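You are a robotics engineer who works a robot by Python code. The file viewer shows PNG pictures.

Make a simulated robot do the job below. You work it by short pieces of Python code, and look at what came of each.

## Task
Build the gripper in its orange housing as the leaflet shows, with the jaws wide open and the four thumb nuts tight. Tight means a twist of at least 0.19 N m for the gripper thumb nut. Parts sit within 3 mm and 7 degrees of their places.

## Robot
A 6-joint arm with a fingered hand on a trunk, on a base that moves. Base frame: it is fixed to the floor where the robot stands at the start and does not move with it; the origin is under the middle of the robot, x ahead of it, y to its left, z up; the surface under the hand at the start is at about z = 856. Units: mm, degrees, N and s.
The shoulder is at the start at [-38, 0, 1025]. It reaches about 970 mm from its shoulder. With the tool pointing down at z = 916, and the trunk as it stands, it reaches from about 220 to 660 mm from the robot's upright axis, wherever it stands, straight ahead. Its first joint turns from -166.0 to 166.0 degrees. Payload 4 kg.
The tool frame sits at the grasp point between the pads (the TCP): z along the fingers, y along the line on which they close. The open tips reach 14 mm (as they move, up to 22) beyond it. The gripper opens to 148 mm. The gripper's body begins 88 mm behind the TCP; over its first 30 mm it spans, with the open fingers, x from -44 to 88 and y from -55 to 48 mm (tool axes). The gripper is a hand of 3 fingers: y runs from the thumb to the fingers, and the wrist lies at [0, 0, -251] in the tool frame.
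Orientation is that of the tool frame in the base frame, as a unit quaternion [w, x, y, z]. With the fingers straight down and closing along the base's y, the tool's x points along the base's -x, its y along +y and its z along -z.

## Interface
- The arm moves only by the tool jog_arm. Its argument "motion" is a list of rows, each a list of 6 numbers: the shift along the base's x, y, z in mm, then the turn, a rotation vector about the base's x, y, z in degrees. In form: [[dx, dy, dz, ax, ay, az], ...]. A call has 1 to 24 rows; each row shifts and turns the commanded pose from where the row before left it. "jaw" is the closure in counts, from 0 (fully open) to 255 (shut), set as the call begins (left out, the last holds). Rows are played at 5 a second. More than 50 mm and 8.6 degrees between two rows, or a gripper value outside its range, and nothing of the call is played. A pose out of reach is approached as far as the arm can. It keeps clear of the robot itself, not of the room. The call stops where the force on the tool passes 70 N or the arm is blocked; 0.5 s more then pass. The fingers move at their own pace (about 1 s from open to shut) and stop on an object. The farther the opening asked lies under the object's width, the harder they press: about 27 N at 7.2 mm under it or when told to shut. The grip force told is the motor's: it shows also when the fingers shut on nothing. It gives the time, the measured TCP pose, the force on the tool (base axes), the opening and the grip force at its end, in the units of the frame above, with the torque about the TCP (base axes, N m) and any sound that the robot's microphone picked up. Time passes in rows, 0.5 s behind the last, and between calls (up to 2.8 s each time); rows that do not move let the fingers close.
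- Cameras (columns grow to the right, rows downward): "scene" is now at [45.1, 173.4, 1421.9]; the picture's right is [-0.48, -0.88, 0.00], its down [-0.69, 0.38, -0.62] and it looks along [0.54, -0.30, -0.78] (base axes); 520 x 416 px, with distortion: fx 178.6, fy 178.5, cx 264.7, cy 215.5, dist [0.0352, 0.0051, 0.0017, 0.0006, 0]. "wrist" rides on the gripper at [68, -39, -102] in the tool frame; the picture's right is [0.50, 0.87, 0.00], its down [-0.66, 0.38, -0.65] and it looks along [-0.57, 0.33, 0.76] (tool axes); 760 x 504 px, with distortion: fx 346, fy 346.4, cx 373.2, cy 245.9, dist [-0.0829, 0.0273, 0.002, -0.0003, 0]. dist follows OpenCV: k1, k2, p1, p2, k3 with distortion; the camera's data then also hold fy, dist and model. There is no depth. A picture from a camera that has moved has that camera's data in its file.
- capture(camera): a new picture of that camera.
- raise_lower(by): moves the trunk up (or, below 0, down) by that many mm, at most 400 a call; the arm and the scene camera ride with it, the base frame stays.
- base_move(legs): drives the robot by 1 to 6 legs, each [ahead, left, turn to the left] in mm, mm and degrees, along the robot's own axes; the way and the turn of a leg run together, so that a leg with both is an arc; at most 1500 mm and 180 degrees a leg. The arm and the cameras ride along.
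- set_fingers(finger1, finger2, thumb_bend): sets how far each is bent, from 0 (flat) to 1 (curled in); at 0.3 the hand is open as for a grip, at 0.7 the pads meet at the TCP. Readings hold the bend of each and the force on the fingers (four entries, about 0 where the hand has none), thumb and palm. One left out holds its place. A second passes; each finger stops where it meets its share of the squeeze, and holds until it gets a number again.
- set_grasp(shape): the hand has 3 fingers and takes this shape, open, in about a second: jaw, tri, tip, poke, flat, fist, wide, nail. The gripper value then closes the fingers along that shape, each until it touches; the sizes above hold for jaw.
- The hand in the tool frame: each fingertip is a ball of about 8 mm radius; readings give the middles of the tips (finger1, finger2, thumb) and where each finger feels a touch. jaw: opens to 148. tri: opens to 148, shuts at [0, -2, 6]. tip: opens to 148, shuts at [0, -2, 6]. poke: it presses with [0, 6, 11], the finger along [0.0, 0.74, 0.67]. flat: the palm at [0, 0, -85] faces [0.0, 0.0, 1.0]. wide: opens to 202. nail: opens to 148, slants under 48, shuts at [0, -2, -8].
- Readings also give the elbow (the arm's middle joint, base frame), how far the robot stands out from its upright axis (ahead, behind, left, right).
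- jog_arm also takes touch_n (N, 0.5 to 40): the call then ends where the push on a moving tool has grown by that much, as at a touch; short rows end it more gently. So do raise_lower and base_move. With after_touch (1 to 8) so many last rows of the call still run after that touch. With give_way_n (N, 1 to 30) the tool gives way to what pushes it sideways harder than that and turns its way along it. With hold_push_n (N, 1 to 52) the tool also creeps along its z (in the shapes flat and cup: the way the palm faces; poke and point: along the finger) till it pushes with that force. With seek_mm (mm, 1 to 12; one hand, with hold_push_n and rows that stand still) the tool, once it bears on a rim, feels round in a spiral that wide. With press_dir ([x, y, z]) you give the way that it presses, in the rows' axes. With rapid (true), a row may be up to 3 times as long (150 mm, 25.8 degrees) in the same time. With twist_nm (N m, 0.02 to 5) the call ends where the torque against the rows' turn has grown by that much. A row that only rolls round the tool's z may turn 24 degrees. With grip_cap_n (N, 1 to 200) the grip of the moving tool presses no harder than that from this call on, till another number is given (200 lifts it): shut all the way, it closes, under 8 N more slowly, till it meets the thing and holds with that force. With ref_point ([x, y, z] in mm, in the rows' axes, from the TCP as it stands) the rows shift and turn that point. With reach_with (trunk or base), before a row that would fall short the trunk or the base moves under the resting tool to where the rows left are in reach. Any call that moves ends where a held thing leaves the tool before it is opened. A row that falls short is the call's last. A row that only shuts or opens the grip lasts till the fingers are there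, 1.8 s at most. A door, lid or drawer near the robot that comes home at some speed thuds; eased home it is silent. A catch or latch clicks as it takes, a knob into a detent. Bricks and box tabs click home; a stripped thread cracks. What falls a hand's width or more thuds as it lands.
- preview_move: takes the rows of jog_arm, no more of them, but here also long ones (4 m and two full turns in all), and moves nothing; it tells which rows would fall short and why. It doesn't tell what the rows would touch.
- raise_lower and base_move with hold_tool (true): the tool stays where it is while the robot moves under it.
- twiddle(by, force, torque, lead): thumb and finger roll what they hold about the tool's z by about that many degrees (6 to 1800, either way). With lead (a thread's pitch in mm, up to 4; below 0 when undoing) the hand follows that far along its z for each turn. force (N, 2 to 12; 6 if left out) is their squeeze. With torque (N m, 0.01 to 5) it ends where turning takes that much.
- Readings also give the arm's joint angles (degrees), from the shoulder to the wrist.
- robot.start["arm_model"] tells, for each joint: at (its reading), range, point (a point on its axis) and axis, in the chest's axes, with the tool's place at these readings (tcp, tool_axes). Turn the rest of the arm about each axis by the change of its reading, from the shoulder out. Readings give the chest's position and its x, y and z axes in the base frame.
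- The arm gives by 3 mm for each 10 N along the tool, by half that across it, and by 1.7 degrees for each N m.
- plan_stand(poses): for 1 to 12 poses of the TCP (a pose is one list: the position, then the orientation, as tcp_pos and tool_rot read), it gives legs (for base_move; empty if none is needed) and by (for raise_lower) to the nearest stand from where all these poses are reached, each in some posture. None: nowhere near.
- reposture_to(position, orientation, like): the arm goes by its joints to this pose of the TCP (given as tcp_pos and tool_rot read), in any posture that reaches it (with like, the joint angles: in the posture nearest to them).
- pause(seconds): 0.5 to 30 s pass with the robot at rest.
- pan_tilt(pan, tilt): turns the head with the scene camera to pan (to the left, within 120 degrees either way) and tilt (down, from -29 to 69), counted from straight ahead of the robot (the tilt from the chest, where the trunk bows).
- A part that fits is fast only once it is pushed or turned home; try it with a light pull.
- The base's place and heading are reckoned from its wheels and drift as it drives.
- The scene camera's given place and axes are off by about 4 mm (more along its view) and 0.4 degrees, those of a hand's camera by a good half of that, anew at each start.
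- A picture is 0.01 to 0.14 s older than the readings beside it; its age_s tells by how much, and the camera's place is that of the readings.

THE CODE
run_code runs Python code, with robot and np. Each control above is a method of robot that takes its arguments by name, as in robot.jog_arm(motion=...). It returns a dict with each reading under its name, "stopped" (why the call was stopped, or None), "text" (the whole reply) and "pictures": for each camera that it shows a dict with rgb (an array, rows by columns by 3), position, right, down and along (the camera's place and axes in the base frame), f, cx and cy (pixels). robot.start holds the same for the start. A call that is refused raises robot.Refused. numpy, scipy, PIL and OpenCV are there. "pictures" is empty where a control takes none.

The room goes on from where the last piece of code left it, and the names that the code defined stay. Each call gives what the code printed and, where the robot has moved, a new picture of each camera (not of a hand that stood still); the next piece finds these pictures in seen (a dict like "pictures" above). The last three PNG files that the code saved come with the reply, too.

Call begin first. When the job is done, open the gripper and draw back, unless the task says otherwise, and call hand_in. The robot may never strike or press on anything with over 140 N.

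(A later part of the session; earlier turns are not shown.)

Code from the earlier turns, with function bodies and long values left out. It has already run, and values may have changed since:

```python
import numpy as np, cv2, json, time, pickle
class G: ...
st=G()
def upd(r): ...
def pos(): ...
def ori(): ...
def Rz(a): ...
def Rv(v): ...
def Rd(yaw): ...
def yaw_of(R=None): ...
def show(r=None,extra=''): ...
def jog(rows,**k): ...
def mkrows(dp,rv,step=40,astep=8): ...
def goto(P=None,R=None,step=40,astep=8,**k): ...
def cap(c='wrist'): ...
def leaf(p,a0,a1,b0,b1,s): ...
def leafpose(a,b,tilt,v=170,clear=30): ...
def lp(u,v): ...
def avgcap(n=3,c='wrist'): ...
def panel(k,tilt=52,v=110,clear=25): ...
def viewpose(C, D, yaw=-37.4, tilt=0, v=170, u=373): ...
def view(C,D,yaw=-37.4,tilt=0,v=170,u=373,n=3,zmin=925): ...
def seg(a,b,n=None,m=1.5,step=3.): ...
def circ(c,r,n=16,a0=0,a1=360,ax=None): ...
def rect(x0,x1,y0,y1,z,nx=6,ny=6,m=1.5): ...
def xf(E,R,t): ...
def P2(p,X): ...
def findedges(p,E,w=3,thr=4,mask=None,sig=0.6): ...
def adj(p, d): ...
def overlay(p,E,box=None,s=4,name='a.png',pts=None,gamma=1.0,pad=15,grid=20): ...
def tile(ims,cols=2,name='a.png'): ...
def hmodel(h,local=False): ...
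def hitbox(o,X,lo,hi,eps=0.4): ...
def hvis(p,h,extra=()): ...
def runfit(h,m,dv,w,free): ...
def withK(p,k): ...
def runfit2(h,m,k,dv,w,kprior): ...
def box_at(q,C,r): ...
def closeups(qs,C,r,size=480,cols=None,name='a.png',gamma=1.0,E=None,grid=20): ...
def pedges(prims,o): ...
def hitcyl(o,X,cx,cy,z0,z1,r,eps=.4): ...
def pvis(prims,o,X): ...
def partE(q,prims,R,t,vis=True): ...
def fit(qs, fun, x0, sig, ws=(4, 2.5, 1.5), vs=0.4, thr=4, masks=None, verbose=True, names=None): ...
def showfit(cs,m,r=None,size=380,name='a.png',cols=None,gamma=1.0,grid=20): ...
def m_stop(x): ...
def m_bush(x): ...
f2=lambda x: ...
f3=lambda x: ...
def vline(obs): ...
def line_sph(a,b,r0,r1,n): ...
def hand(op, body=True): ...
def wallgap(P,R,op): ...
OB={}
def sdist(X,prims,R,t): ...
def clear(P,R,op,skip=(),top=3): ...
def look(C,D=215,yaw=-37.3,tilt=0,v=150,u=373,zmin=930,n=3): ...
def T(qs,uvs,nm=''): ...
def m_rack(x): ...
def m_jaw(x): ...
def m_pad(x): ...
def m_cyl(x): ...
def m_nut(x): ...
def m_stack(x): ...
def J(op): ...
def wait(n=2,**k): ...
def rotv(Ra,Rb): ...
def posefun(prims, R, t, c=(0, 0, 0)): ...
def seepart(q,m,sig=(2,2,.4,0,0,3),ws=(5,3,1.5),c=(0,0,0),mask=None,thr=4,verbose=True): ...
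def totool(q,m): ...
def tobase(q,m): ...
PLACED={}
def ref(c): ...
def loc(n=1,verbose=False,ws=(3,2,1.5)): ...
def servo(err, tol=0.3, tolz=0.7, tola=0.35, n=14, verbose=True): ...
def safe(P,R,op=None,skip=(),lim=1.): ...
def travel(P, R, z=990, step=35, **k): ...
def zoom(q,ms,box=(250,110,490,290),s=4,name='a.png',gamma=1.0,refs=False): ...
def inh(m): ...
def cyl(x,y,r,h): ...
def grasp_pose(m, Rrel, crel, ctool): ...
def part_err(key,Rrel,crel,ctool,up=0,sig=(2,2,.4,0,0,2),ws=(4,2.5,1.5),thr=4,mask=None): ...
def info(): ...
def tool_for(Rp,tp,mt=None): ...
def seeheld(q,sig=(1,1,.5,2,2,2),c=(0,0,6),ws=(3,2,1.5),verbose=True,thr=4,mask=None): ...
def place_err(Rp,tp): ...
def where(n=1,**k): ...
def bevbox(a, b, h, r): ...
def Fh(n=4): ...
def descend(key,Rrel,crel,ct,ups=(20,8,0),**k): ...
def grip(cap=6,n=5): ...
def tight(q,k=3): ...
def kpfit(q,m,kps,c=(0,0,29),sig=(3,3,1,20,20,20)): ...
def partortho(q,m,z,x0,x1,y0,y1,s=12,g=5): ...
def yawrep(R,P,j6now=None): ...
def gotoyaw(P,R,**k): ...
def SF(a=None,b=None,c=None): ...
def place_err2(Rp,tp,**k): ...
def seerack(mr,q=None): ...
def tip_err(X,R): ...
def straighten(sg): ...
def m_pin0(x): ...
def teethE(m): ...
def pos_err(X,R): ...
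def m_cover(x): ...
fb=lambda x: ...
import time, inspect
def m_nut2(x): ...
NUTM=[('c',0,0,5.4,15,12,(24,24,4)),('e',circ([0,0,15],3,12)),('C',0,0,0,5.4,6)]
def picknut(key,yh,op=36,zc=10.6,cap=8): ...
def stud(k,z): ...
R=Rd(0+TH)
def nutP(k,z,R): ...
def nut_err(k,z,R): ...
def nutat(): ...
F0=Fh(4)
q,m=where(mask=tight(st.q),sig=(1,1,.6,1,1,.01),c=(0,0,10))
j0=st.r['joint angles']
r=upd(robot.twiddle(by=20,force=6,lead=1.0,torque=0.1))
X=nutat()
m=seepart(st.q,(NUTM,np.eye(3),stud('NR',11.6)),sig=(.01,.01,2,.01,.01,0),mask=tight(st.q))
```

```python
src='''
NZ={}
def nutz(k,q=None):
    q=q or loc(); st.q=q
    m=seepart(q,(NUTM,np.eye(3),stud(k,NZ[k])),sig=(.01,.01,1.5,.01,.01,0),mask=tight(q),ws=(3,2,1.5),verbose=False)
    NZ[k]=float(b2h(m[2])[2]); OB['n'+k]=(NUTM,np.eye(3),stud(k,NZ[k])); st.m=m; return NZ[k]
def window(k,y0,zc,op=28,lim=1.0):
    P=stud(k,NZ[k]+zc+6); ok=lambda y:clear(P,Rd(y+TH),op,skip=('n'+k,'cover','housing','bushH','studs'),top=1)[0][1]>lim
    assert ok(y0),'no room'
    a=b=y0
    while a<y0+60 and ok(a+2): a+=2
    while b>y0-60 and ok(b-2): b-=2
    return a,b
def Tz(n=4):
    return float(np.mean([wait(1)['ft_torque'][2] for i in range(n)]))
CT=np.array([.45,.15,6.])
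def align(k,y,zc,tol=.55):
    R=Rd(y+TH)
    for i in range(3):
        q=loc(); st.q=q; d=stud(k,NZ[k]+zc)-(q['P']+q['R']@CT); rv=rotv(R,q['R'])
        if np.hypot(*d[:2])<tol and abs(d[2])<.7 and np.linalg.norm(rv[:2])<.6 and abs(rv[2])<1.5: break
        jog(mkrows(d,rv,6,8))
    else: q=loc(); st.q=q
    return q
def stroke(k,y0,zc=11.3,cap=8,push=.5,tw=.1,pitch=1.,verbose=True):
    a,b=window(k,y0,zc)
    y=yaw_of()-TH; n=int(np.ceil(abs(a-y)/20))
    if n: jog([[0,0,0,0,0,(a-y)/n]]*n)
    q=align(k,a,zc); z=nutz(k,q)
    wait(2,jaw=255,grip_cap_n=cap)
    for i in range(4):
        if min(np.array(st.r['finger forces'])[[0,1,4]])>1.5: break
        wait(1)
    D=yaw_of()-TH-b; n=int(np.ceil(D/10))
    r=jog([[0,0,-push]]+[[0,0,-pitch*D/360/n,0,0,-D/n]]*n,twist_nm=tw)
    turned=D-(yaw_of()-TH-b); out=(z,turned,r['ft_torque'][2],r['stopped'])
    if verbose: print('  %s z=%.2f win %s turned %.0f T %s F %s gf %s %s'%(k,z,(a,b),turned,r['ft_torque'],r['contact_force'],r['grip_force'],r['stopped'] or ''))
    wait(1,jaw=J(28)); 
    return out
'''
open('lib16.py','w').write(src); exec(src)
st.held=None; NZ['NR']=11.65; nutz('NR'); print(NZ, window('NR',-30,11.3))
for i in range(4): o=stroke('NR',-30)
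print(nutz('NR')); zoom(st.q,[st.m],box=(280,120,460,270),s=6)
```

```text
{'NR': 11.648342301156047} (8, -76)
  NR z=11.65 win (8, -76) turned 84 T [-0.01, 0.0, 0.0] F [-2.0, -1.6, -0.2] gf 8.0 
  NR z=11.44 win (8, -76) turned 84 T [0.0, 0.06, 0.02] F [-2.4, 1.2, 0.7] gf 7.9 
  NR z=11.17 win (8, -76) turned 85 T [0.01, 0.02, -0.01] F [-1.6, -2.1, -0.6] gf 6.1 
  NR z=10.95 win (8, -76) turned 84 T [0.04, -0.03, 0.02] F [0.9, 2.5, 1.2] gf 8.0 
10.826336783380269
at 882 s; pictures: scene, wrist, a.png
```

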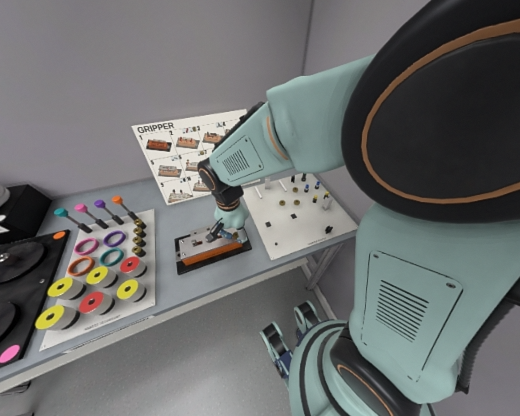

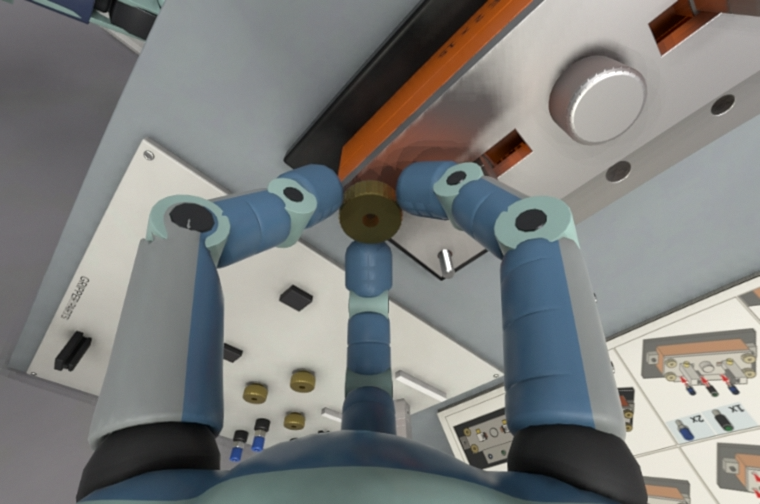

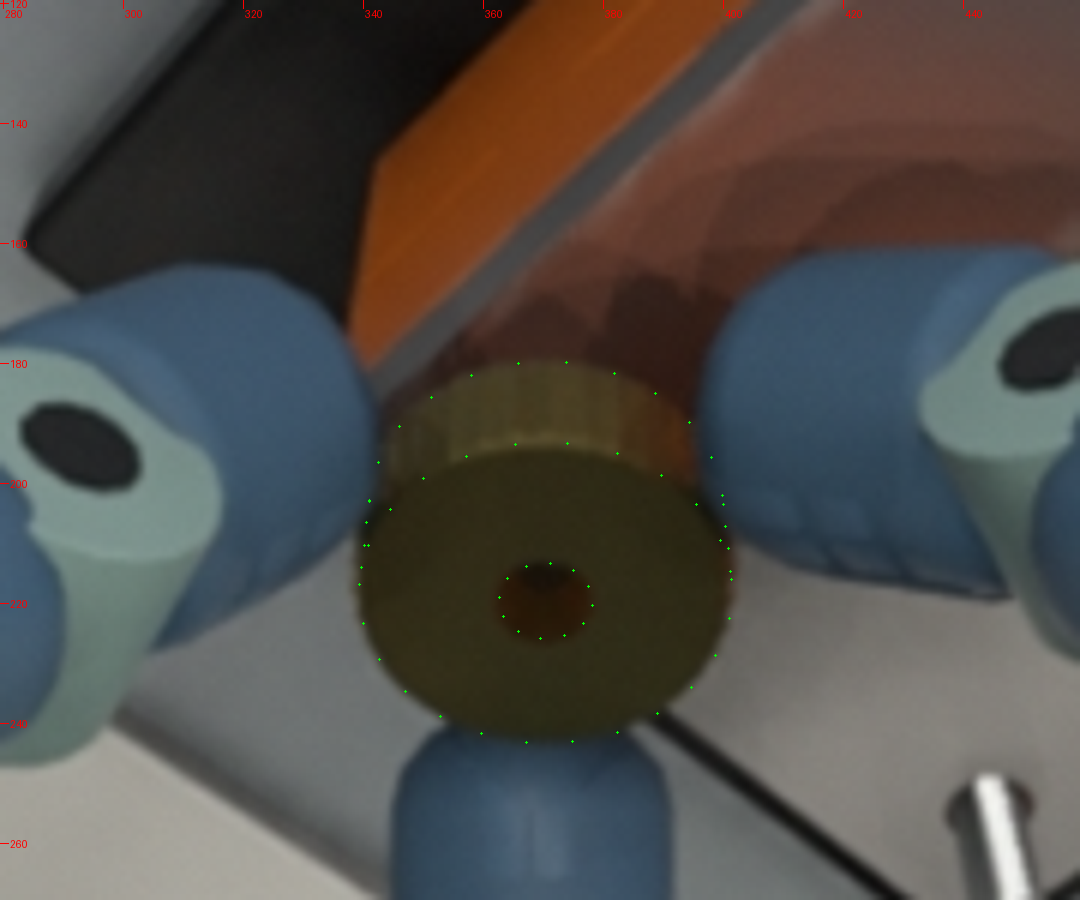

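```python
window.__defaults__=(28,2.0)
for i in range(20):
    o=stroke('NR',-30)
    if o[3] or o[2]>.08: break
print(nutz('NR')); zoom(st.q,[st.m],box=(280,120,460,270),s=6)
```

```text
NR z=10.67 win (6, -72) turned 78 T [0.03, 0.03, 0.04] F [0.7, -0.3, -0.3] gf 7.7 
  NR z=10.50 win (6, -72) turned 79 T [0.0, 0.05, 0.04] F [-3.9, 1.4, 0.0] gf 7.7 
  NR z=10.28 win (6, -72) turned 78 T [-0.01, 0.02, 0.04] F [-1.0, -2.7, -0.7] gf 7.7 
  NR z=9.84 win (4, -72) turned 76 T [-0.01, 0.03, 0.03] F [-3.4, -1.0, 0.6] gf 8.0 
  NR z=9.88 win (4, -72) turned 76 T [0.01, 0.03, 0.04] F [1.3, 0.1, 0.0] gf 5.6 
  NR z=9.47 win (4, -72) turned 76 T [0.0, -0.01, -0.01] F [-1.1, 0.7, -0.3] gf 8.0 
  NR z=9.45 win (4, -72) turned 75 T [0.01, -0.02, 0.0] F [-0.7, 0.1, -0.3] gf 5.2 
  NR z=9.13 win (4, -72) turned 76 T [0.0, 0.02, 0.0] F [-0.8, -0.1, 0.1] gf 8.4 
  NR z=8.87 win (4, -72) turned 76 T [-0.02, 0.01, 0.02] F [0.4, -0.8, 0.5] gf 5.3 
  NR z=8.70 win (4, -72) turned 76 T [-0.03, 0.0, 0.03] F [2.2, -1.7, 0.1] gf 8.3 
  NR z=8.59 win (4, -72) turned 76 T [0.0, -0.02, 0.02] F [0.1, -0.1, 0.6] gf 7.9 
  NR z=8.25 win (4, -72) turned 77 T [0.02, 0.0, 0.03] F [-1.9, 2.1, 1.8] gf 6.7 
  NR z=8.13 win (4, -72) turned 76 T [0.0, 0.01, 0.04] F [-1.8, 1.5, 0.0] gf 8.7 
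  NR z=7.99 win (4, -72) turned 76 T [0.01, -0.02, 0.03] F [-0.8, 0.1, 1.4] gf 6.2 
  NR z=7.96 win (4, -72) turned 75 T [0.04, 0.0, 0.07] F [-1.8, 0.4, -0.3] gf 7.7 
  NR z=7.53 win (4, -72) turned 48 T [0.02, 0.04, 0.09] F [-1.5, 1.2, -0.5] gf 7.7 stopped in row 7: the torque grew by the amount asked; the commanded pose is now the measured one
7.7881345127067325
at 981 s; pictures: scene, wrist, a.png
```

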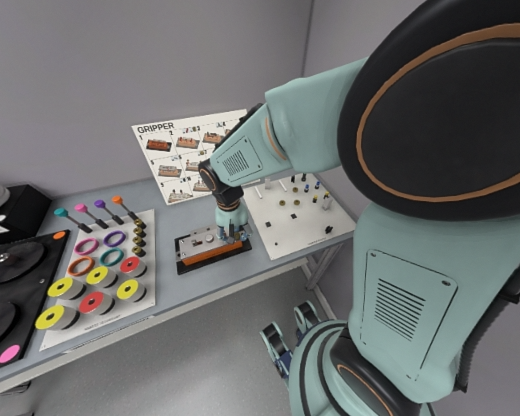

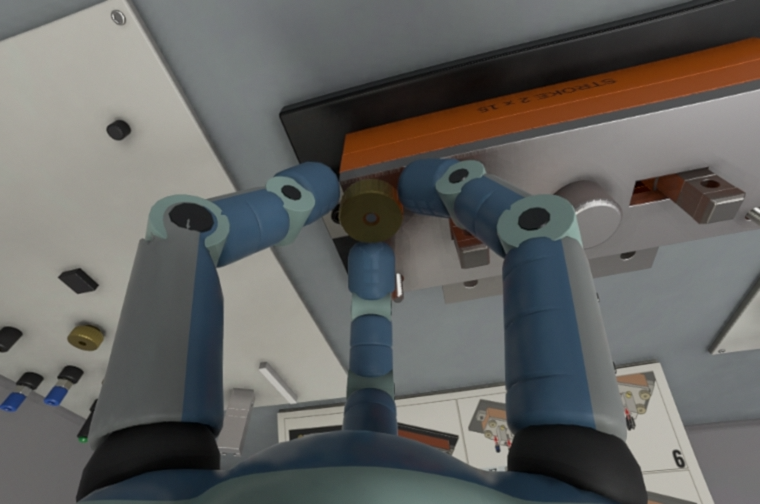

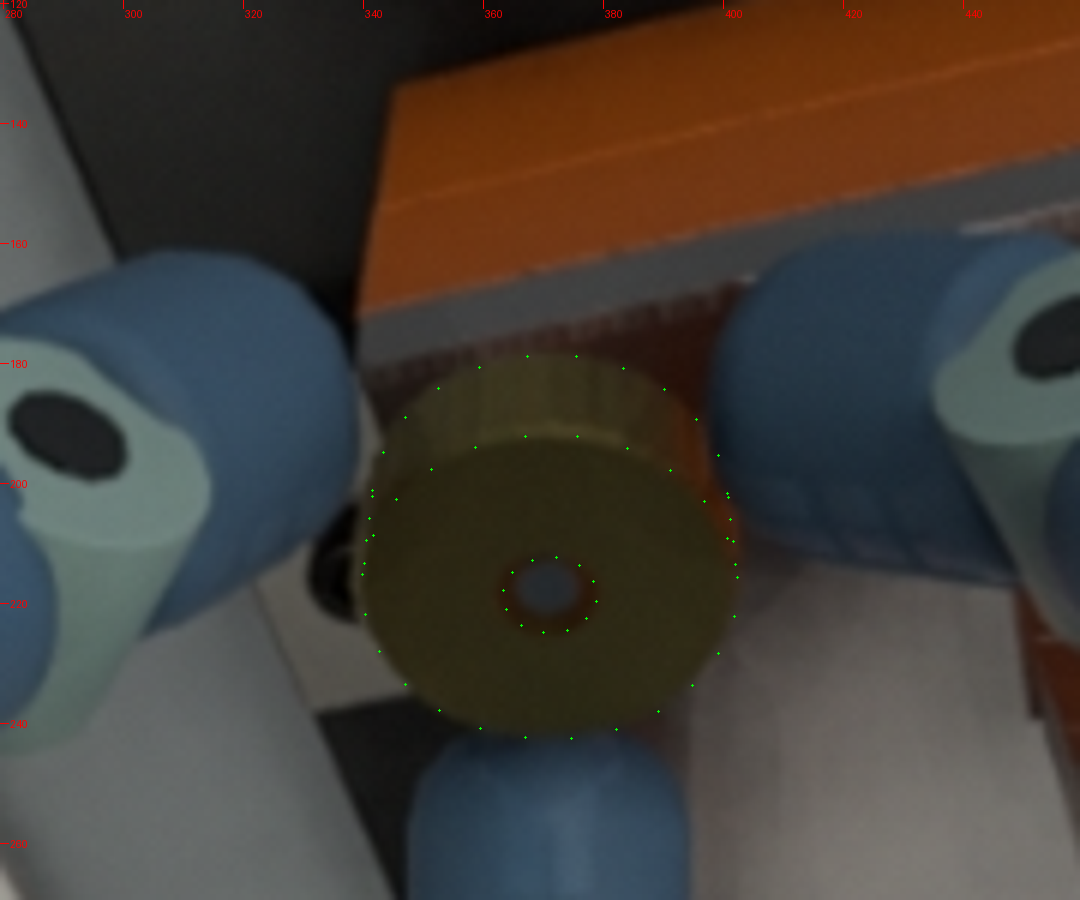

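```python
src='''
def tighten(k,y0,target=.28,zc=11.,cap=18,step=3.):
    a,b=window(k,y0,zc)
    y=yaw_of()-TH; n=int(np.ceil(abs(a-y)/20))
    if n: jog([[0,0,0,0,0,(a-y)/n]]*n)
    q=align(k,a,zc,tol=.45); z=nutz(k,q); T0=Tz(6)
    wait(4,jaw=255,grip_cap_n=6); wait(4,grip_cap_n=cap); log=[]; done=False
    while yaw_of()-TH-step>=b-1:
        r=jog([[0,0,0,0,0,-step]],twist_nm=.2); t=(Tz(3)*3+r['ft_torque'][2])/4-T0
        if t>target-.03: t=(t*4+(Tz(6)-T0)*6)/10
        log.append((round(a-(yaw_of()-TH),1),round(t,3)))
        if t>target or r['stopped'] or 'crack' in r['text']: done=t>target; break
    print('  ',k,'z %.2f T0 %.3f'%(z,T0),log,r['stopped'] or ''); show()
    wait(2,jaw=J(28)); return done,log
'''
open('lib17.py','w').write(src); exec(src)
d,log=tighten('NR',-30,target=.27); print(d,nutz('NR'))
```

```text
NR z 7.64 T0 -0.003 [(np.float64(3.1), 0.013), (np.float64(5.8), -0.004), (np.float64(9.0), 0.038), (np.float64(12.1), 0.108), (np.float64(14.9), 0.141), (np.float64(17.8), 0.136), (np.float64(21.0), 0.158), (np.float64(23.7), 0.136), (np.float64(26.7), 0.183), (np.float64(30.0), 0.181), (np.float64(32.9), 0.181), (np.float64(35.8), 0.171), (np.float64(38.9), 0.191), (np.float64(41.3), 0.191), (np.float64(44.7), 0.198), (np.float64(47.7), 0.228), (np.float64(50.8), 0.236), (np.float64(53.6), 0.226), (np.float64(56.8), 0.244), (np.float64(59.8), 0.252), (np.float64(62.6), 0.279)] 
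 t=1054 P [366.3, 104.6, 927.5] yaw -65.9 z [0.002, -0.001, -1.0] F [-2.4, -0.3, -1.0] T [0.01, 0.02, 0.28] op 17.5 gf 18.0 ff [17.9, 16.6, 0.1, 0.1, 18.6, 0.1]  
True 7.96152133550197
at 1056 s; pictures: scene, wrist
```

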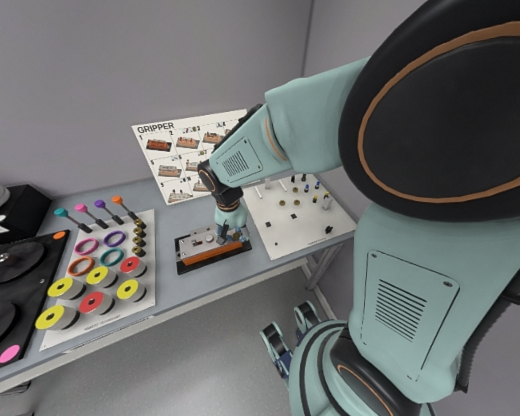

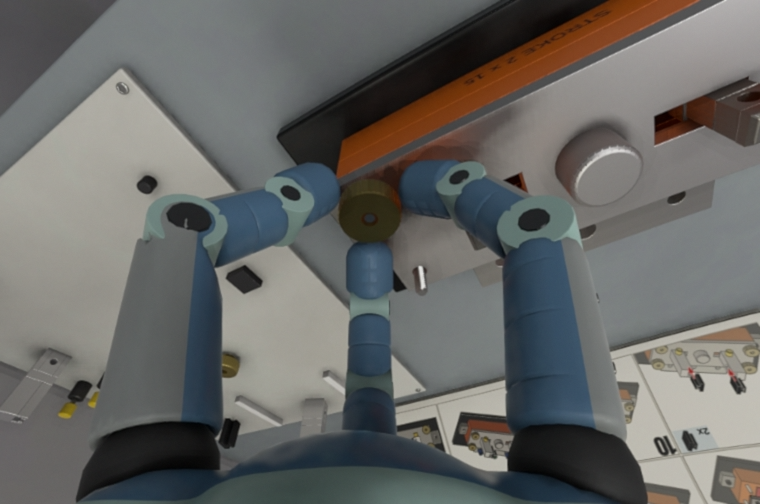

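```python
src='''
def leave(dz=40):
    r=goto(pos()+[0,0,dz],None,step=12)
    if r['stopped']: show(); raise RuntimeError('stopped')
def setnut(k,yh):
    R=Rd(yh+TH); travel(nutP(k,22+10,R),R,z=975)
    q=loc(); m=seepart(q,tobase(q,st.held),mask=tight(q),sig=(1,1,.3,.01,.01,.01),c=(0,0,10),ws=(3,2,1.5)); st.held=totool(q,m); print('in tool',st.held[2])
    assert np.linalg.norm(st.held[2]-[.4,.2,16.5])<2
    servo(nut_err(k,24.5,R),tol=.3,tolz=.8,tola=.5,n=10)
    F0=Fh(4); print(F0,nutat())
    for i in range(18):
        r=jog([[0,0,-1]]+[[0]*6]); F=Fh(2); X=nutat()
        if (F-F0)[2]>1.3 or np.hypot(*(F-F0)[:2])>3 or X[2]<11: break
    print(i,F-F0,X,r['stopped'])
    if X[2]>12.3: info(); zoom(st.q,[tobase(st.q,st.held)],box=(280,120,460,270),s=6,refs=True); raise RuntimeError('not down')
    wait(2,jaw=J(28)); st.held=None; NZ[k]=11.6; print(k,'z',nutz(k)); zoom(st.q,[st.m],box=(280,120,460,270),s=6)
'''
open('lib18.py','w').write(src); exec(src)
t0=time.time()
NZ['NR']=7.6; OB['nNR']=PLACED['nNR']=(NUTM,np.eye(3),stud('NR',7.6))
leave()
picknut('nut2',20); OB.pop('nut2'); goto(pos()+[0,0,25],None,step=8); info()
setnut('FL',-60); print(time.time()-t0)
```

```text
[('sheet', 2.6), ('nut3', 19.0), ('nut4', 38.6)]
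  seen off [ 0.28 -0.13 -0.44]
  servo [0.77, 0.74, 0.33, 0.64, 0.5] left [ 0.48  0.14  0.05  0.07 -0.01 -0.08]
 t=1070 P [458.1, -136.0, 872.3] yaw 12.6 z [0.0, 0.0, -1.0] F [0.1, -0.6, -0.2] T [-0.02, 0.03, -0.01] op 21.2 gf 8.0 ff [6.3, 6.6, 0.0, 0.0, 6.5, 0.0]  
   tips [[14.9, 8.6, 6.0], [-14.8, 9.3, 6.0], [0.0, -18.0, 6.4]] touch [[10.4, 4.9, 5.6], [-10.3, 7.6, 6.2], [-1.1, -13.2, 5.9]] op 21.2 gf 8.0 ff [6.3, 6.6, 0.0, 0.0, 6.5, 0.0] F [-0.05, 0.02, -0.18]
  fit  [-0.1  -0.52  0.18 -0.16 -0.01  0.  ] +- [0.19 0.19 0.32 0.7  0.62 0.  ] n=34 in=25 med=0.32
in tool [-0.18 -0.65 16.27]
   tips [[14.9, 9.0, 5.8], [-16.1, 9.6, 6.2], [0.0, -18.0, 6.4]] touch [[10.8, 5.1, 5.4], [-10.3, 7.5, 5.8], [-1.3, -12.7, 5.8]] op 21.2 gf 7.5 ff [6.3, 6.7, 0.1, 0.0, 6.6, 0.1] F [-0.4, 0.3, -0.4]
  fit  [ 0.4  -0.31  0.06  0.    0.   -0.  ] +- [0.15 0.12 0.25 0.01 0.01 0.01] n=29 in=22 med=0.37
in tool [-0.62 -0.4  16.22]
  servo [1.26, 0.45, 1.06, 1.14, 0.24] left [ 0.18 -0.15 -0.62  0.12  0.17  0.38]
[-0.12  0.21 -0.41] [24.65 84.2  25.02]
13 [-0.01 -0.11  2.18] [24.97 83.84 11.47] None
FL z 11.78234190876003
69.57231402397156
at 1096 s; pictures: scene, wrist, b.png, a.png
```

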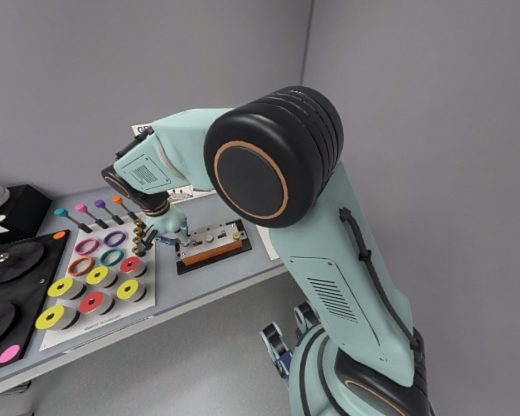

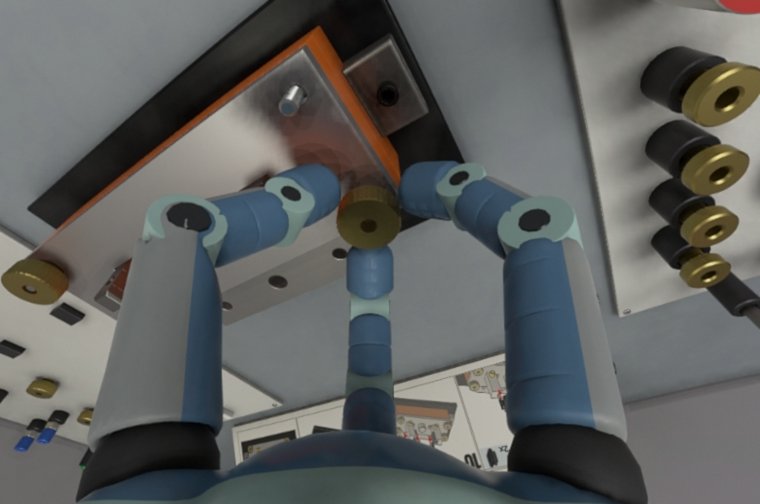

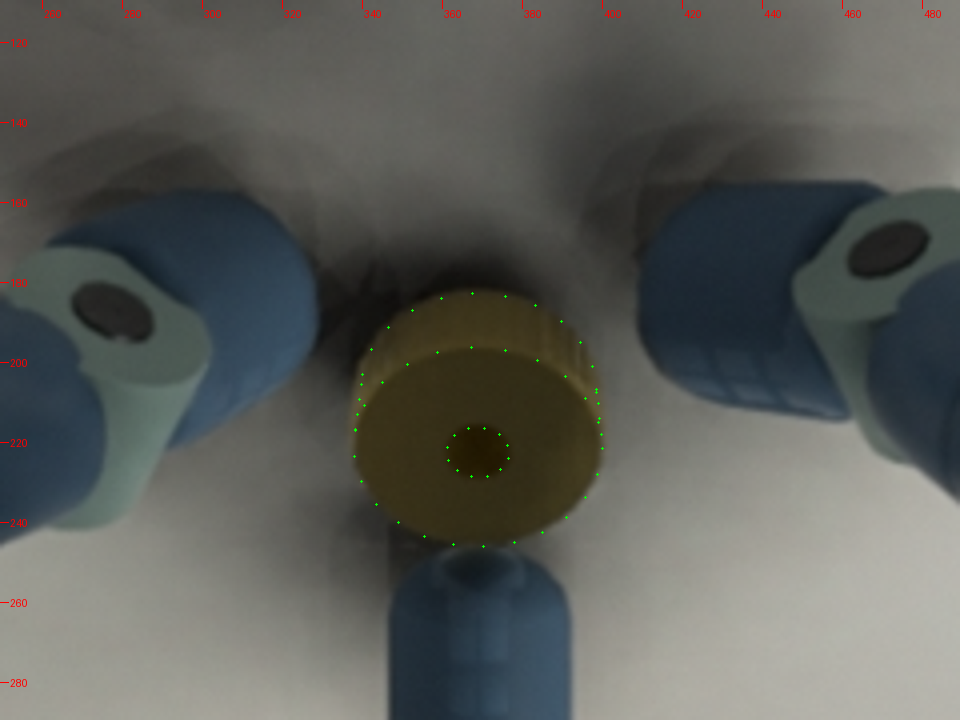

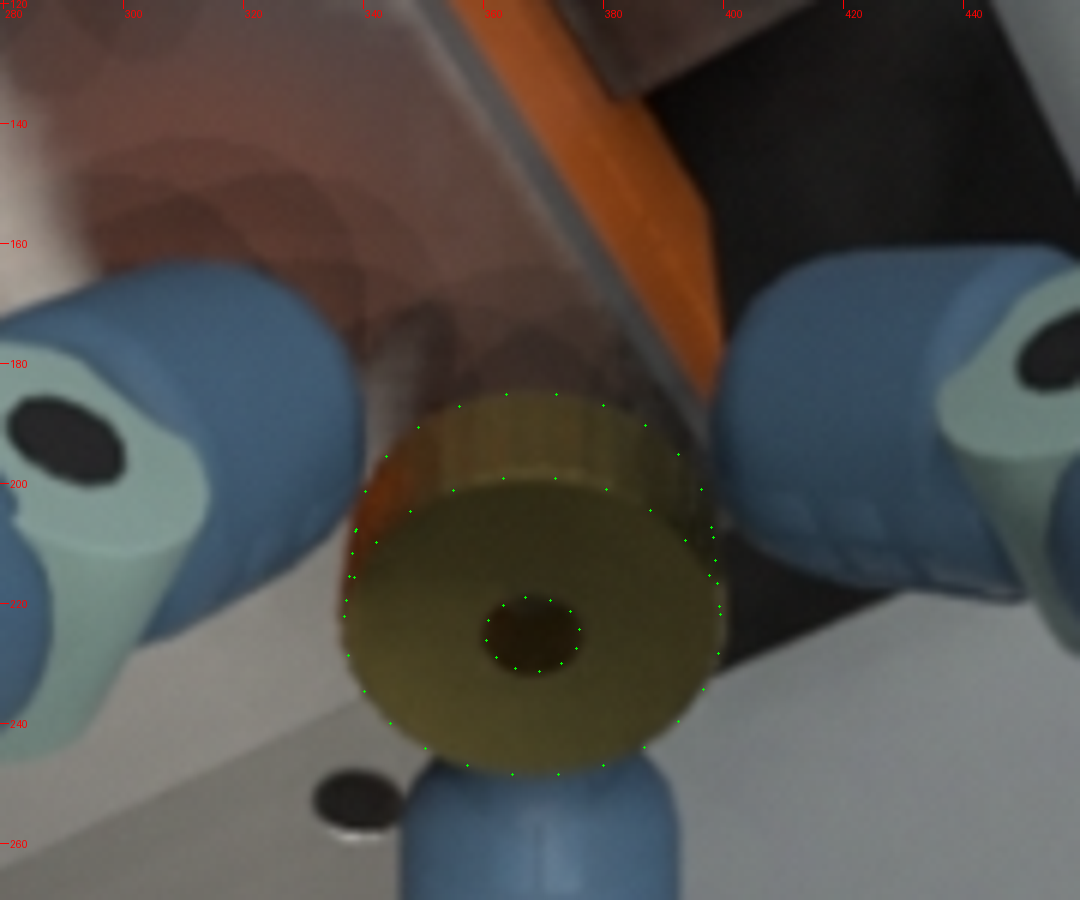

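```python
t0=time.time()
for i in range(24):
    o=stroke('FL',-80)
    if o[3] or o[2]>.09: break
    if i==4 and o[0]>11.3: print('not going down'); break
print(nutz('FL'),time.time()-t0); zoom(st.q,[st.m],box=(280,120,460,270),s=6)
```

```text
FL z=11.78 win (-54, -134) turned 80 T [-0.01, -0.01, 0.04] F [-0.5, 0.3, -0.1] gf 6.5 
  FL z=11.59 win (-54, -134) turned 80 T [0.03, 0.03, 0.05] F [-3.0, 1.9, 0.2] gf 7.7 
  FL z=11.34 win (-54, -134) turned 80 T [0.04, 0.01, -0.04] F [0.6, 1.8, 0.3] gf 5.5 
  FL z=11.11 win (-54, -134) turned 80 T [-0.02, 0.01, 0.05] F [1.5, 3.8, -0.1] gf 7.7 
  FL z=10.93 win (-54, -132) turned 78 T [0.01, 0.03, 0.01] F [-3.5, 0.5, -0.7] gf 7.8 
  FL z=10.84 win (-54, -132) turned 77 T [-0.01, -0.03, 0.0] F [-0.5, 0.7, 0.2] gf 6.0 
  FL z=10.48 win (-54, -132) turned 77 T [-0.05, 0.01, 0.01] F [0.1, -0.7, 1.3] gf 7.5 
  FL z=10.30 win (-54, -132) turned 78 T [0.04, 0.01, 0.04] F [0.0, -0.7, -0.3] gf 6.1 
  FL z=10.02 win (-54, -132) turned 78 T [0.0, 0.01, 0.02] F [-2.5, 1.2, -0.7] gf 8.2 
  FL z=9.84 win (-56, -132) turned 77 T [0.07, 0.03, 0.01] F [-2.1, 1.0, 0.1] gf 8.3 
  FL z=9.74 win (-56, -132) turned 77 T [0.0, 0.02, -0.01] F [-1.8, 1.3, 1.1] gf 8.1 
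  FL z=9.56 win (-56, -132) turned 76 T [0.0, 0.01, 0.01] F [-0.1, -0.1, 0.0] gf 5.7 
  FL z=9.28 win (-56, -132) turned 76 T [-0.02, 0.02, 0.04] F [-0.3, 0.4, 0.2] gf 5.2 
  FL z=9.22 win (-56, -132) turned 77 T [0.02, 0.0, 0.04] F [-2.5, 1.9, 0.4] gf 7.3 
  FL z=8.91 win (-56, -132) turned 76 T [0.05, 0.02, 0.06] F [-1.7, 2.3, -1.2] gf 6.7 
  FL z=8.89 win (-56, -132) turned 76 T [0.03, 0.03, 0.02] F [-2.7, 1.8, -0.3] gf 8.5 
  FL z=8.76 win (-56, -132) turned 77 T [0.09, 0.02, -0.01] F [-2.1, 1.1, 0.6] gf 7.9 
  FL z=8.40 win (-56, -132) turned 76 T [0.05, 0.04, 0.05] F [-1.8, 2.7, 0.6] gf 7.9 
  FL z=8.31 win (-56, -132) turned 76 T [-0.01, -0.01, 0.02] F [0.0, 0.5, 0.2] gf 5.8 
  FL z=8.72 win (-56, -132) turned 76 T [0.01, 0.01, 0.12] F [0.3, 0.9, 0.2] gf 8.2 stopped in row 9: the torque grew by the amount asked; the commanded pose is now the measured one
7.921590856620354 174.10413670539856
at 1219 s; pictures: scene, wrist, a.png
```

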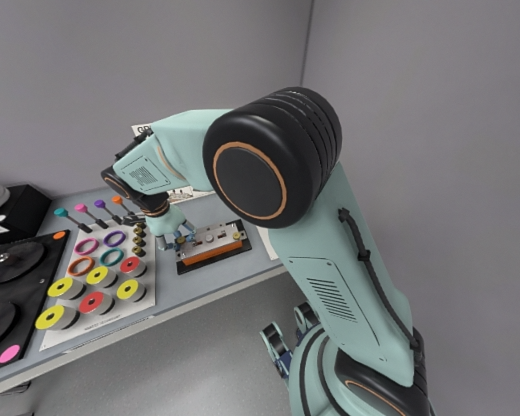

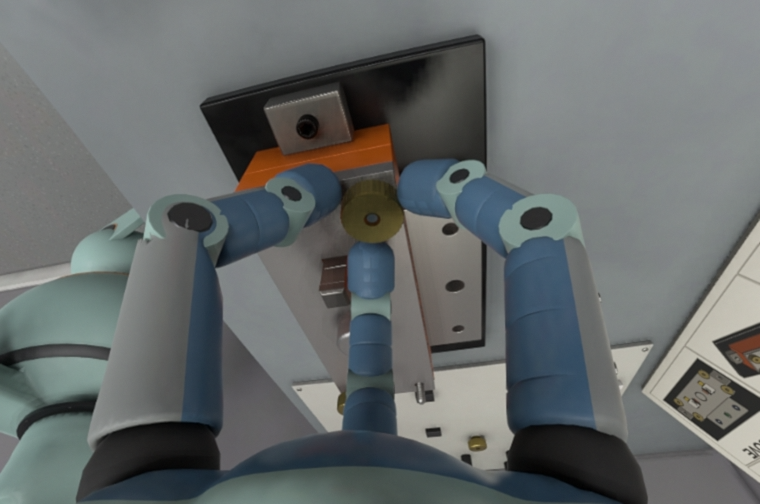

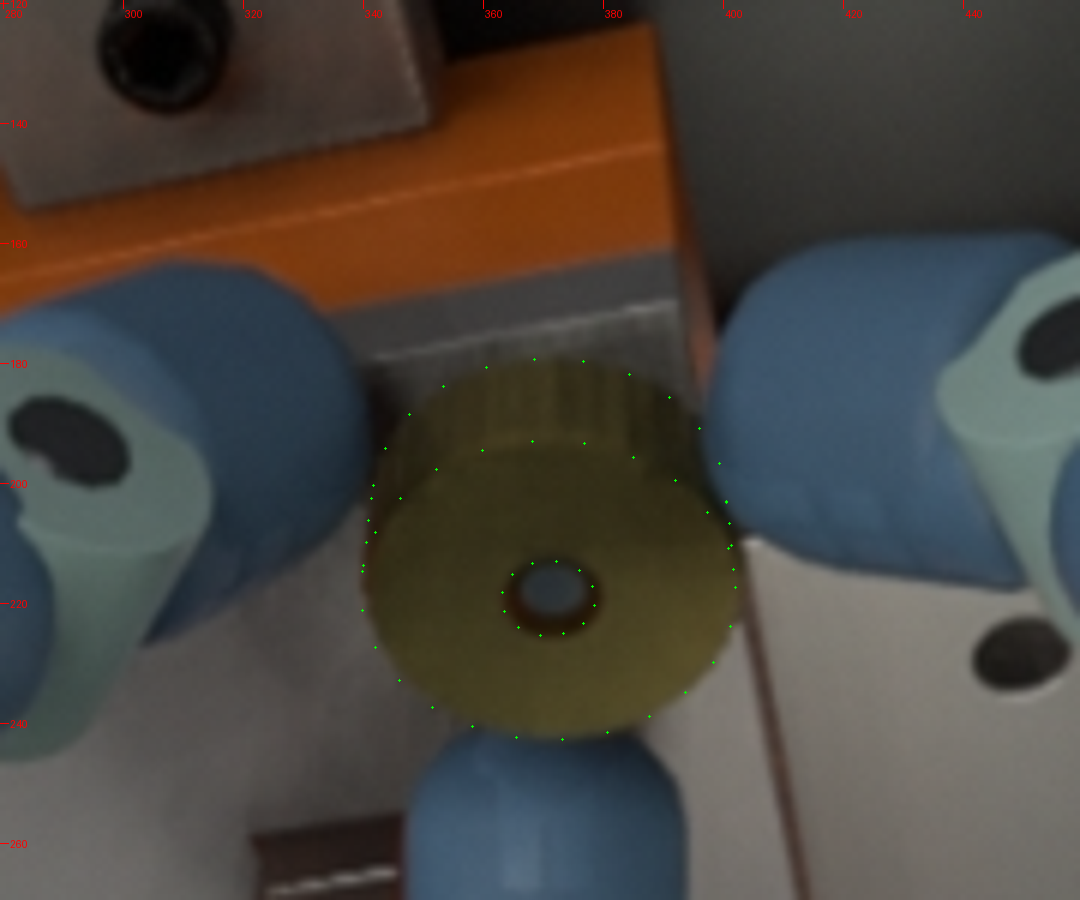

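```python
for i in range(2):
    d,log=tighten('FL',-80,target=.27,step=4.)
    if d: break
print(d,nutz('FL'))
NZ['FL']=7.6; OB['nFL']=PLACED['nFL']=(NUTM,np.eye(3),stud('FL',7.6))
leave()
for k in ('FR','NL'):
    for z in (11.6,10,9,7.6):
        NZ[k]=z
        for zc,op in ((11.3,28),(12,28),(12,27)):
            out=[]
            for y0 in (0,-60):
                try: out.append(window(k,y0,zc,op,1.0))
                except AssertionError: out.append(None)
            print(k,z,zc,op,out)
for k in ('nut3','nut4'):
    print(k,[(y,)+clear(OB[k][2]+[0,0,16.5],Rd(y+TH),36,skip=(k,'sheet'),top=1)[0] for y in range(-90,31,10)])
```

```text
FL z 8.60 T0 0.007 [(np.float64(4.2), -0.029), (np.float64(8.0), 0.018), (np.float64(12.0), 0.098), (np.float64(16.1), 0.111), (np.float64(19.9), 0.096), (np.float64(24.1), 0.133), (np.float64(28.0), 0.141), (np.float64(32.2), 0.171), (np.float64(35.9), 0.166), (np.float64(39.9), 0.148), (np.float64(43.9), 0.178), (np.float64(47.9), 0.193), (np.float64(51.6), 0.201), (np.float64(55.9), 0.203), (np.float64(59.9), 0.213), (np.float64(63.5), 0.239), (np.float64(67.6), 0.254), (np.float64(71.6), 0.266), (np.float64(75.9), 0.247)] 
 t=1282 P [436.7, 264.2, 927.1] yaw -139.3 z [0.0, 0.0, -1.0] F [0.8, 3.5, 0.1] T [0.01, -0.02, 0.25] op 21.1 gf 18.1 ff [18.0, 15.5, 0.1, 0.0, 17.6, 0.1]  
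   FL z 8.52 T0 -0.000 [(np.float64(3.9), 0.01), (np.float64(7.9), 0.087), (np.float64(11.7), 0.17), (np.float64(15.2), 0.267), (np.float64(19.3), 0.282)] 
 t=1303 P [436.9, 264.9, 928.5] yaw -82.6 z [-0.007, 0.001, -1.0] F [-0.4, -1.2, -0.5] T [0.01, -0.02, 0.27] op 20.7 gf 17.4 ff [16.6, 16.2, 0.0, 0.0, 17.8, 0.0]  
True 8.435783637044095
FR 11.6 11.3 28 [(60, -8), (-46, -120)]
FR 11.6 12 28 [(60, -10), (-44, -120)]
FR 11.6 12 27 [(60, -10), (-44, -120)]
FR 10 11.3 28 [(18, -8), (-46, -78)]
FR 10 12 28 [(20, -8), (-46, -80)]
FR 10 12 27 [(22, -8), (-46, -82)]
FR 9 11.3 28 [(14, -6), (-46, -74)]
FR 9 12 28 [(16, -6), (-46, -76)]
FR 9 12 27 [(18, -8), (-46, -78)]
FR 7.6 11.3 28 [(12, -6), (-48, -72)]
FR 7.6 12 28 [(12, -6), (-48, -72)]
FR 7.6 12 27 [(14, -6), (-48, -74)]
NL 11.6 11.3 28 [(16, -60), (0, -70)]
NL 11.6 12 28 [(16, -60), (0, -70)]
NL 11.6 12 27 [(16, -60), (0, -70)]
NL 10 11.3 28 [(14, -18), (-42, -68)]
NL 10 12 28 [(14, -20), (-40, -68)]
NL 10 12 27 [(14, -22), (-38, -68)]
NL 9 11.3 28 [(14, -14), (-46, -66)]
NL 9 12 28 [(14, -16), (-44, -68)]
NL 9 12 27 [(14, -18), (-42, -68)]
NL 7.6 11.3 28 [(12, -12), (-48, -66)]
NL 7.6 12 28 [(14, -12), (-48, -66)]
NL 7.6 12 27 [(14, -14), (-46, -66)]
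nut3 [(-90, 'fit1', 21.2), (-80, 'fit1', 21.3), (-70, 'nut4', 21.0), (-60, 'nut4', 18.3), (-50, 'nut4', 17.8), (-40, 'nut4', 19.5), (-30, 'pin1', 16.4), (-20, 'pin1', 11.6), (-10, 'pin1', 10.3), (0, 'pin1', 13.0), (10, 'pin1', 18.7), (20, 'fit1', 24.7), (30, 'fit1', 21.2)]
nut4 [(-90, 'bar2', -1.0), (-80, 'bar2', -2.1), (-70, 'bar2', 0.1), (-60, 'padA', 3.3), (-50, 'padA', 2.2), (-40, 'fit1', -2.9), (-30, 'fit1', -10.0), (-20, 'fit1', -11.6), (-10, 'fit1', -9.8), (0, 'fit1', -2.6), (10, 'bar2', 4.0), (20, 'bar2', 1.2), (30, 'bar2', -1.0)]
at 1306 s; pictures: scene, wrist
```

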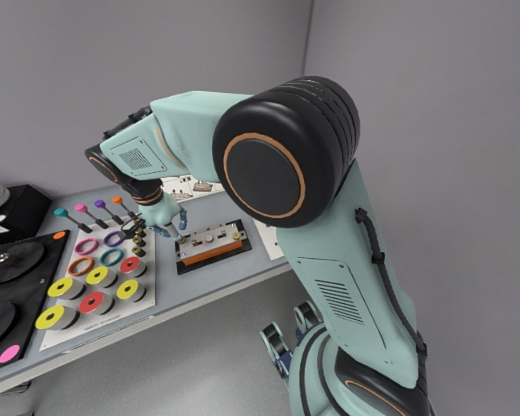

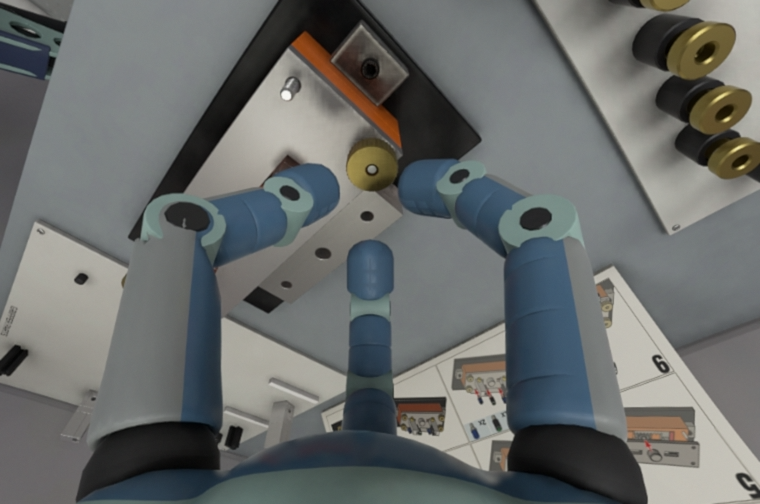

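```python
t0=time.time()
NZ.pop('FR'); NZ.pop('NL')
picknut('nut3',-70); OB.pop('nut3'); goto(pos()+[0,0,25],None,step=8); info()
setnut('FR',-60); print(time.time()-t0)
```

```text
[('sheet', 2.6), ('nut4', 21.0), ('fit1', 24.8)]
  seen off [-0.1   0.07 -0.23]
  servo [1.18, 0.64, 1.24, 0.58, 0.56, 0.58, 0.31, 1.16, 0.36] left [-0.18 -0.3  -0.15  0.11  0.06  0.18]
 t=1322 P [431.2, -190.2, 873.8] yaw -77.5 z [0.0, -0.003, -1.0] F [0.2, -0.3, 0.1] T [0.0, -0.01, 0.04] op 20.4 gf 8.0 ff [6.8, 7.0, 0.0, 0.0, 7.6, 0.0]  
   tips [[16.6, 8.6, 6.4], [-15.9, 9.5, 4.8], [0.2, -17.7, 6.1]] touch [[9.8, 8.1, 6.0], [-11.1, 4.9, 5.4], [0.4, -12.0, 6.5]] op 20.4 gf 8.0 ff [6.8, 7.0, 0.0, 0.0, 7.6, 0.0] F [0.11, 0.01, -0.21]
  fit  [ 0.17 -0.29  0.25 -0.45 -0.09  0.  ] +- [0.17 0.17 0.31 0.59 0.68 0.  ] n=31 in=21 med=0.25
in tool [-0.44 -0.31 16.52]
   tips [[16.6, 8.6, 6.4], [-15.9, 9.5, 4.8], [0.2, -17.7, 6.1]] touch [[9.3, 7.0, 5.3], [-11.2, 5.5, 5.0], [0.9, -13.0, 6.3]] op 20.4 gf 7.7 ff [6.8, 6.9, 0.0, 0.1, 7.5, 0.1] F [-0.5, -0.1, 0.2]
  fit  [ 0.02  0.15  0.11 -0.    0.   -0.  ] +- [0.16 0.14 0.24 0.01 0.01 0.01] n=30 in=21 med=0.34
in tool [-0.32 -0.24 16.4 ]
  servo [1.87, 0.69, 0.75, 0.87, 0.09] left [-0.09 -0.   -0.36  0.23 -0.17  0.4 ]
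[-0.02 -0.19 -0.26] [ 25.09 -83.96  24.94]
13 [-0.4   0.22  2.27] [ 25.39 -84.5   11.87] None
FR z 12.27581977631837
81.81183695793152
at 1347 s; pictures: scene, wrist, b.png, a.png
```

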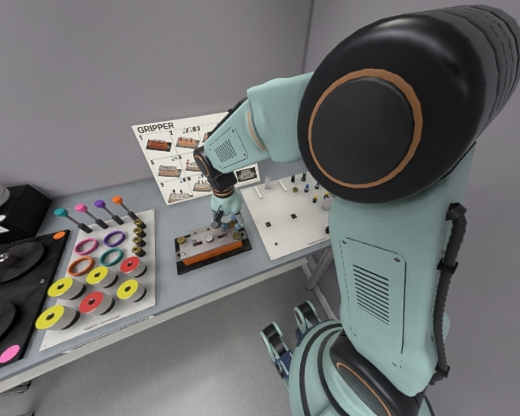

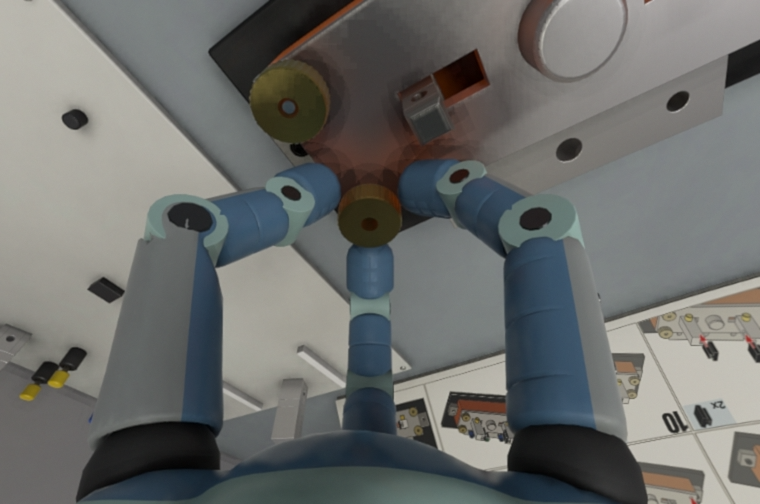

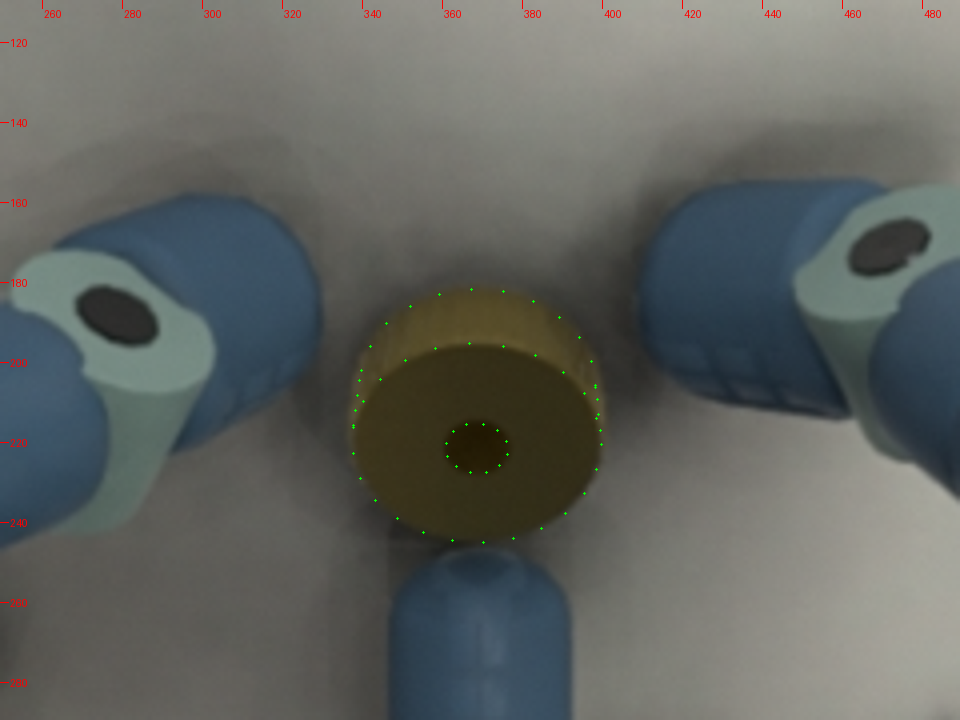

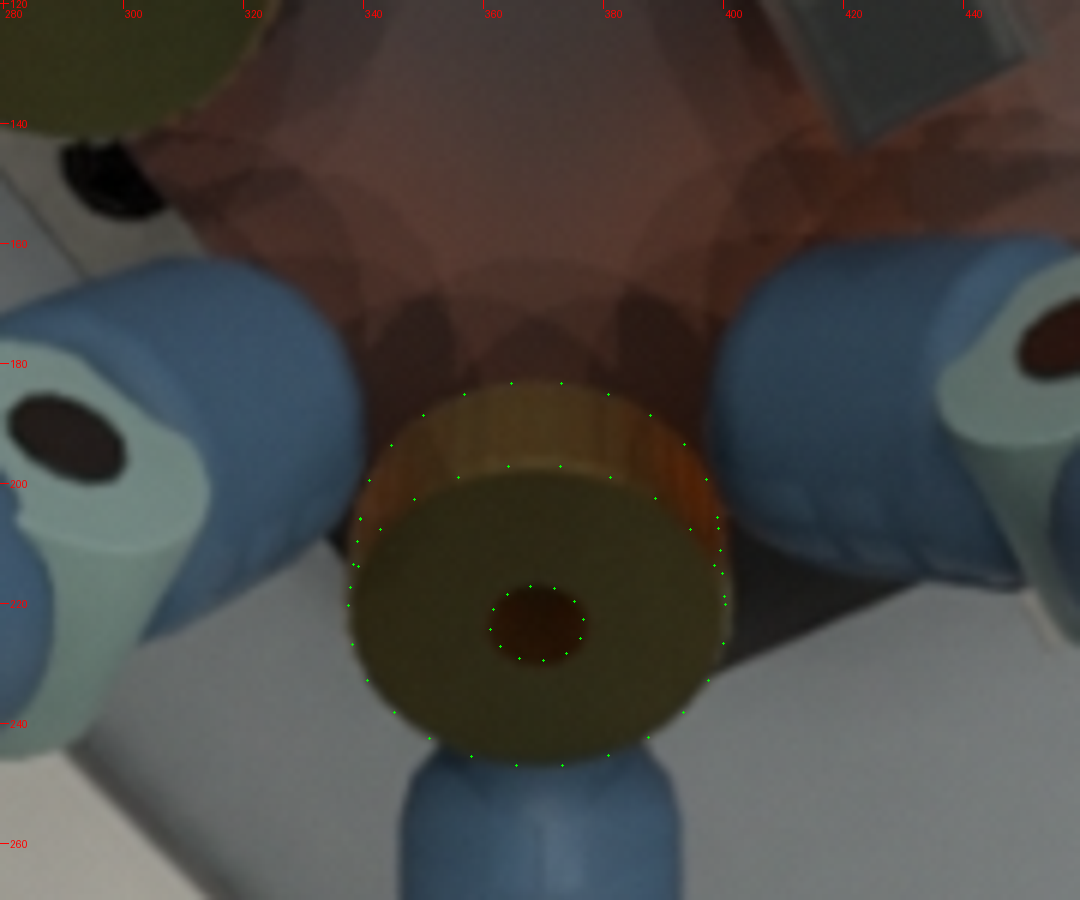

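```python
t0=time.time(); window.__defaults__=(28,1.5); tot=0
for i in range(26):
    o=stroke('FR',-60,zc=11.8); tot+=o[1]
    if o[3] or o[2]>.09: break
    if i==4 and o[0]>11.8: print('not going down'); break
print(nutz('FR'),tot,time.time()-t0); zoom(st.q,[st.m],box=(280,120,460,270),s=6)
```

```text
FR z=12.42 win (-46, -120) turned 74 T [0.0, 0.0, 0.05] F [-0.8, -0.2, 3.2] gf 7.8 
  FR z=12.25 win (-44, -120) turned 75 T [0.04, -0.01, 0.01] F [0.5, 3.2, -0.3] gf 7.3 
  FR z=12.20 win (-46, -120) turned 74 T [0.0, -0.01, 0.03] F [-0.1, 0.9, 0.0] gf 7.5 
  FR z=11.85 win (-46, -120) turned 74 T [0.07, -0.01, 0.0] F [0.8, 1.0, 0.0] gf 8.1 
  FR z=11.69 win (-46, -120) turned 74 T [-0.02, 0.0, 0.05] F [0.1, -0.7, 0.4] gf 8.2 
  FR z=11.81 win (-46, -120) turned 74 T [0.03, -0.01, 0.03] F [1.2, 2.9, 0.3] gf 6.5 
  FR z=11.55 win (-46, -120) turned 74 T [-0.02, 0.0, 0.02] F [-1.1, 1.0, 1.2] gf 8.7 
  FR z=11.27 win (-46, -120) turned 74 T [0.02, 0.01, 0.05] F [-0.3, 0.5, 0.0] gf 8.2 
  FR z=11.12 win (-46, -84) turned 38 T [0.02, -0.01, 0.04] F [0.4, -0.8, -0.3] gf 8.0 
  FR z=10.96 win (-46, -82) turned 36 T [-0.01, -0.03, 0.06] F [0.6, -0.1, -0.3] gf 8.0 
  FR z=10.81 win (-46, -82) turned 36 T [-0.01, -0.02, 0.04] F [0.7, -0.4, -0.5] gf 8.0 
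  FR z=10.50 win (-46, -80) turned 34 T [0.02, -0.03, 0.02] F [0.0, -0.8, 0.3] gf 5.8 
  FR z=10.61 win (-46, -78) turned 32 T [0.0, 0.0, -0.01] F [0.6, 0.0, -0.2] gf 8.4 
  FR z=10.62 win (-46, -80) turned 34 T [-0.02, 0.02, 0.04] F [-0.1, -0.2, -0.3] gf 5.5 
  FR z=10.59 win (-46, -80) turned 34 T [0.04, 0.02, 0.05] F [0.1, -0.6, 0.0] gf 5.3 
  FR z=10.23 win (-46, -78) turned 32 T [0.04, -0.04, 0.01] F [-0.4, -0.8, 0.3] gf 8.4 
  FR z=10.50 win (-46, -78) turned 32 T [0.05, 0.0, 0.02] F [-1.1, 0.2, -0.3] gf 6.1 
  FR z=10.20 win (-46, -78) turned 32 T [0.04, 0.0, 0.04] F [0.2, 0.9, 0.2] gf 5.5 
  FR z=10.14 win (-46, -78) turned 32 T [0.03, 0.03, 0.01] F [0.4, 0.9, 0.2] gf 6.8 
  FR z=10.02 win (-48, -78) turned 30 T [0.01, 0.0, 0.04] F [-0.5, -0.8, 0.0] gf 5.7 
  FR z=9.87 win (-48, -76) turned 28 T [-0.01, -0.04, 0.0] F [-0.6, 0.2, 0.0] gf 5.9 
  FR z=9.87 win (-48, -76) turned 28 T [0.01, 0.03, 0.02] F [-0.6, 0.0, 0.6] gf 5.6 
  FR z=9.65 win (-48, -76) turned 28 T [-0.03, -0.02, 0.04] F [-0.2, 0.5, -0.1] gf 5.6 
  FR z=9.72 win (-48, -76) turned 27 T [0.01, -0.03, 0.0] F [1.1, -0.6, -0.1] gf 6.3 
  FR z=9.85 win (-48, -76) turned 28 T [0.03, 0.02, 0.05] F [0.8, 0.8, 0.9] gf 5.6 
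  FR z=9.69 win (-48, -76) turned 28 T [0.01, 0.01, -0.01] F [-0.7, 0.3, 0.2] gf 7.6 
9.288079941006115 1161.568355743257 192.40056037902832
at 1483 s; pictures: scene, wrist, a.png
```

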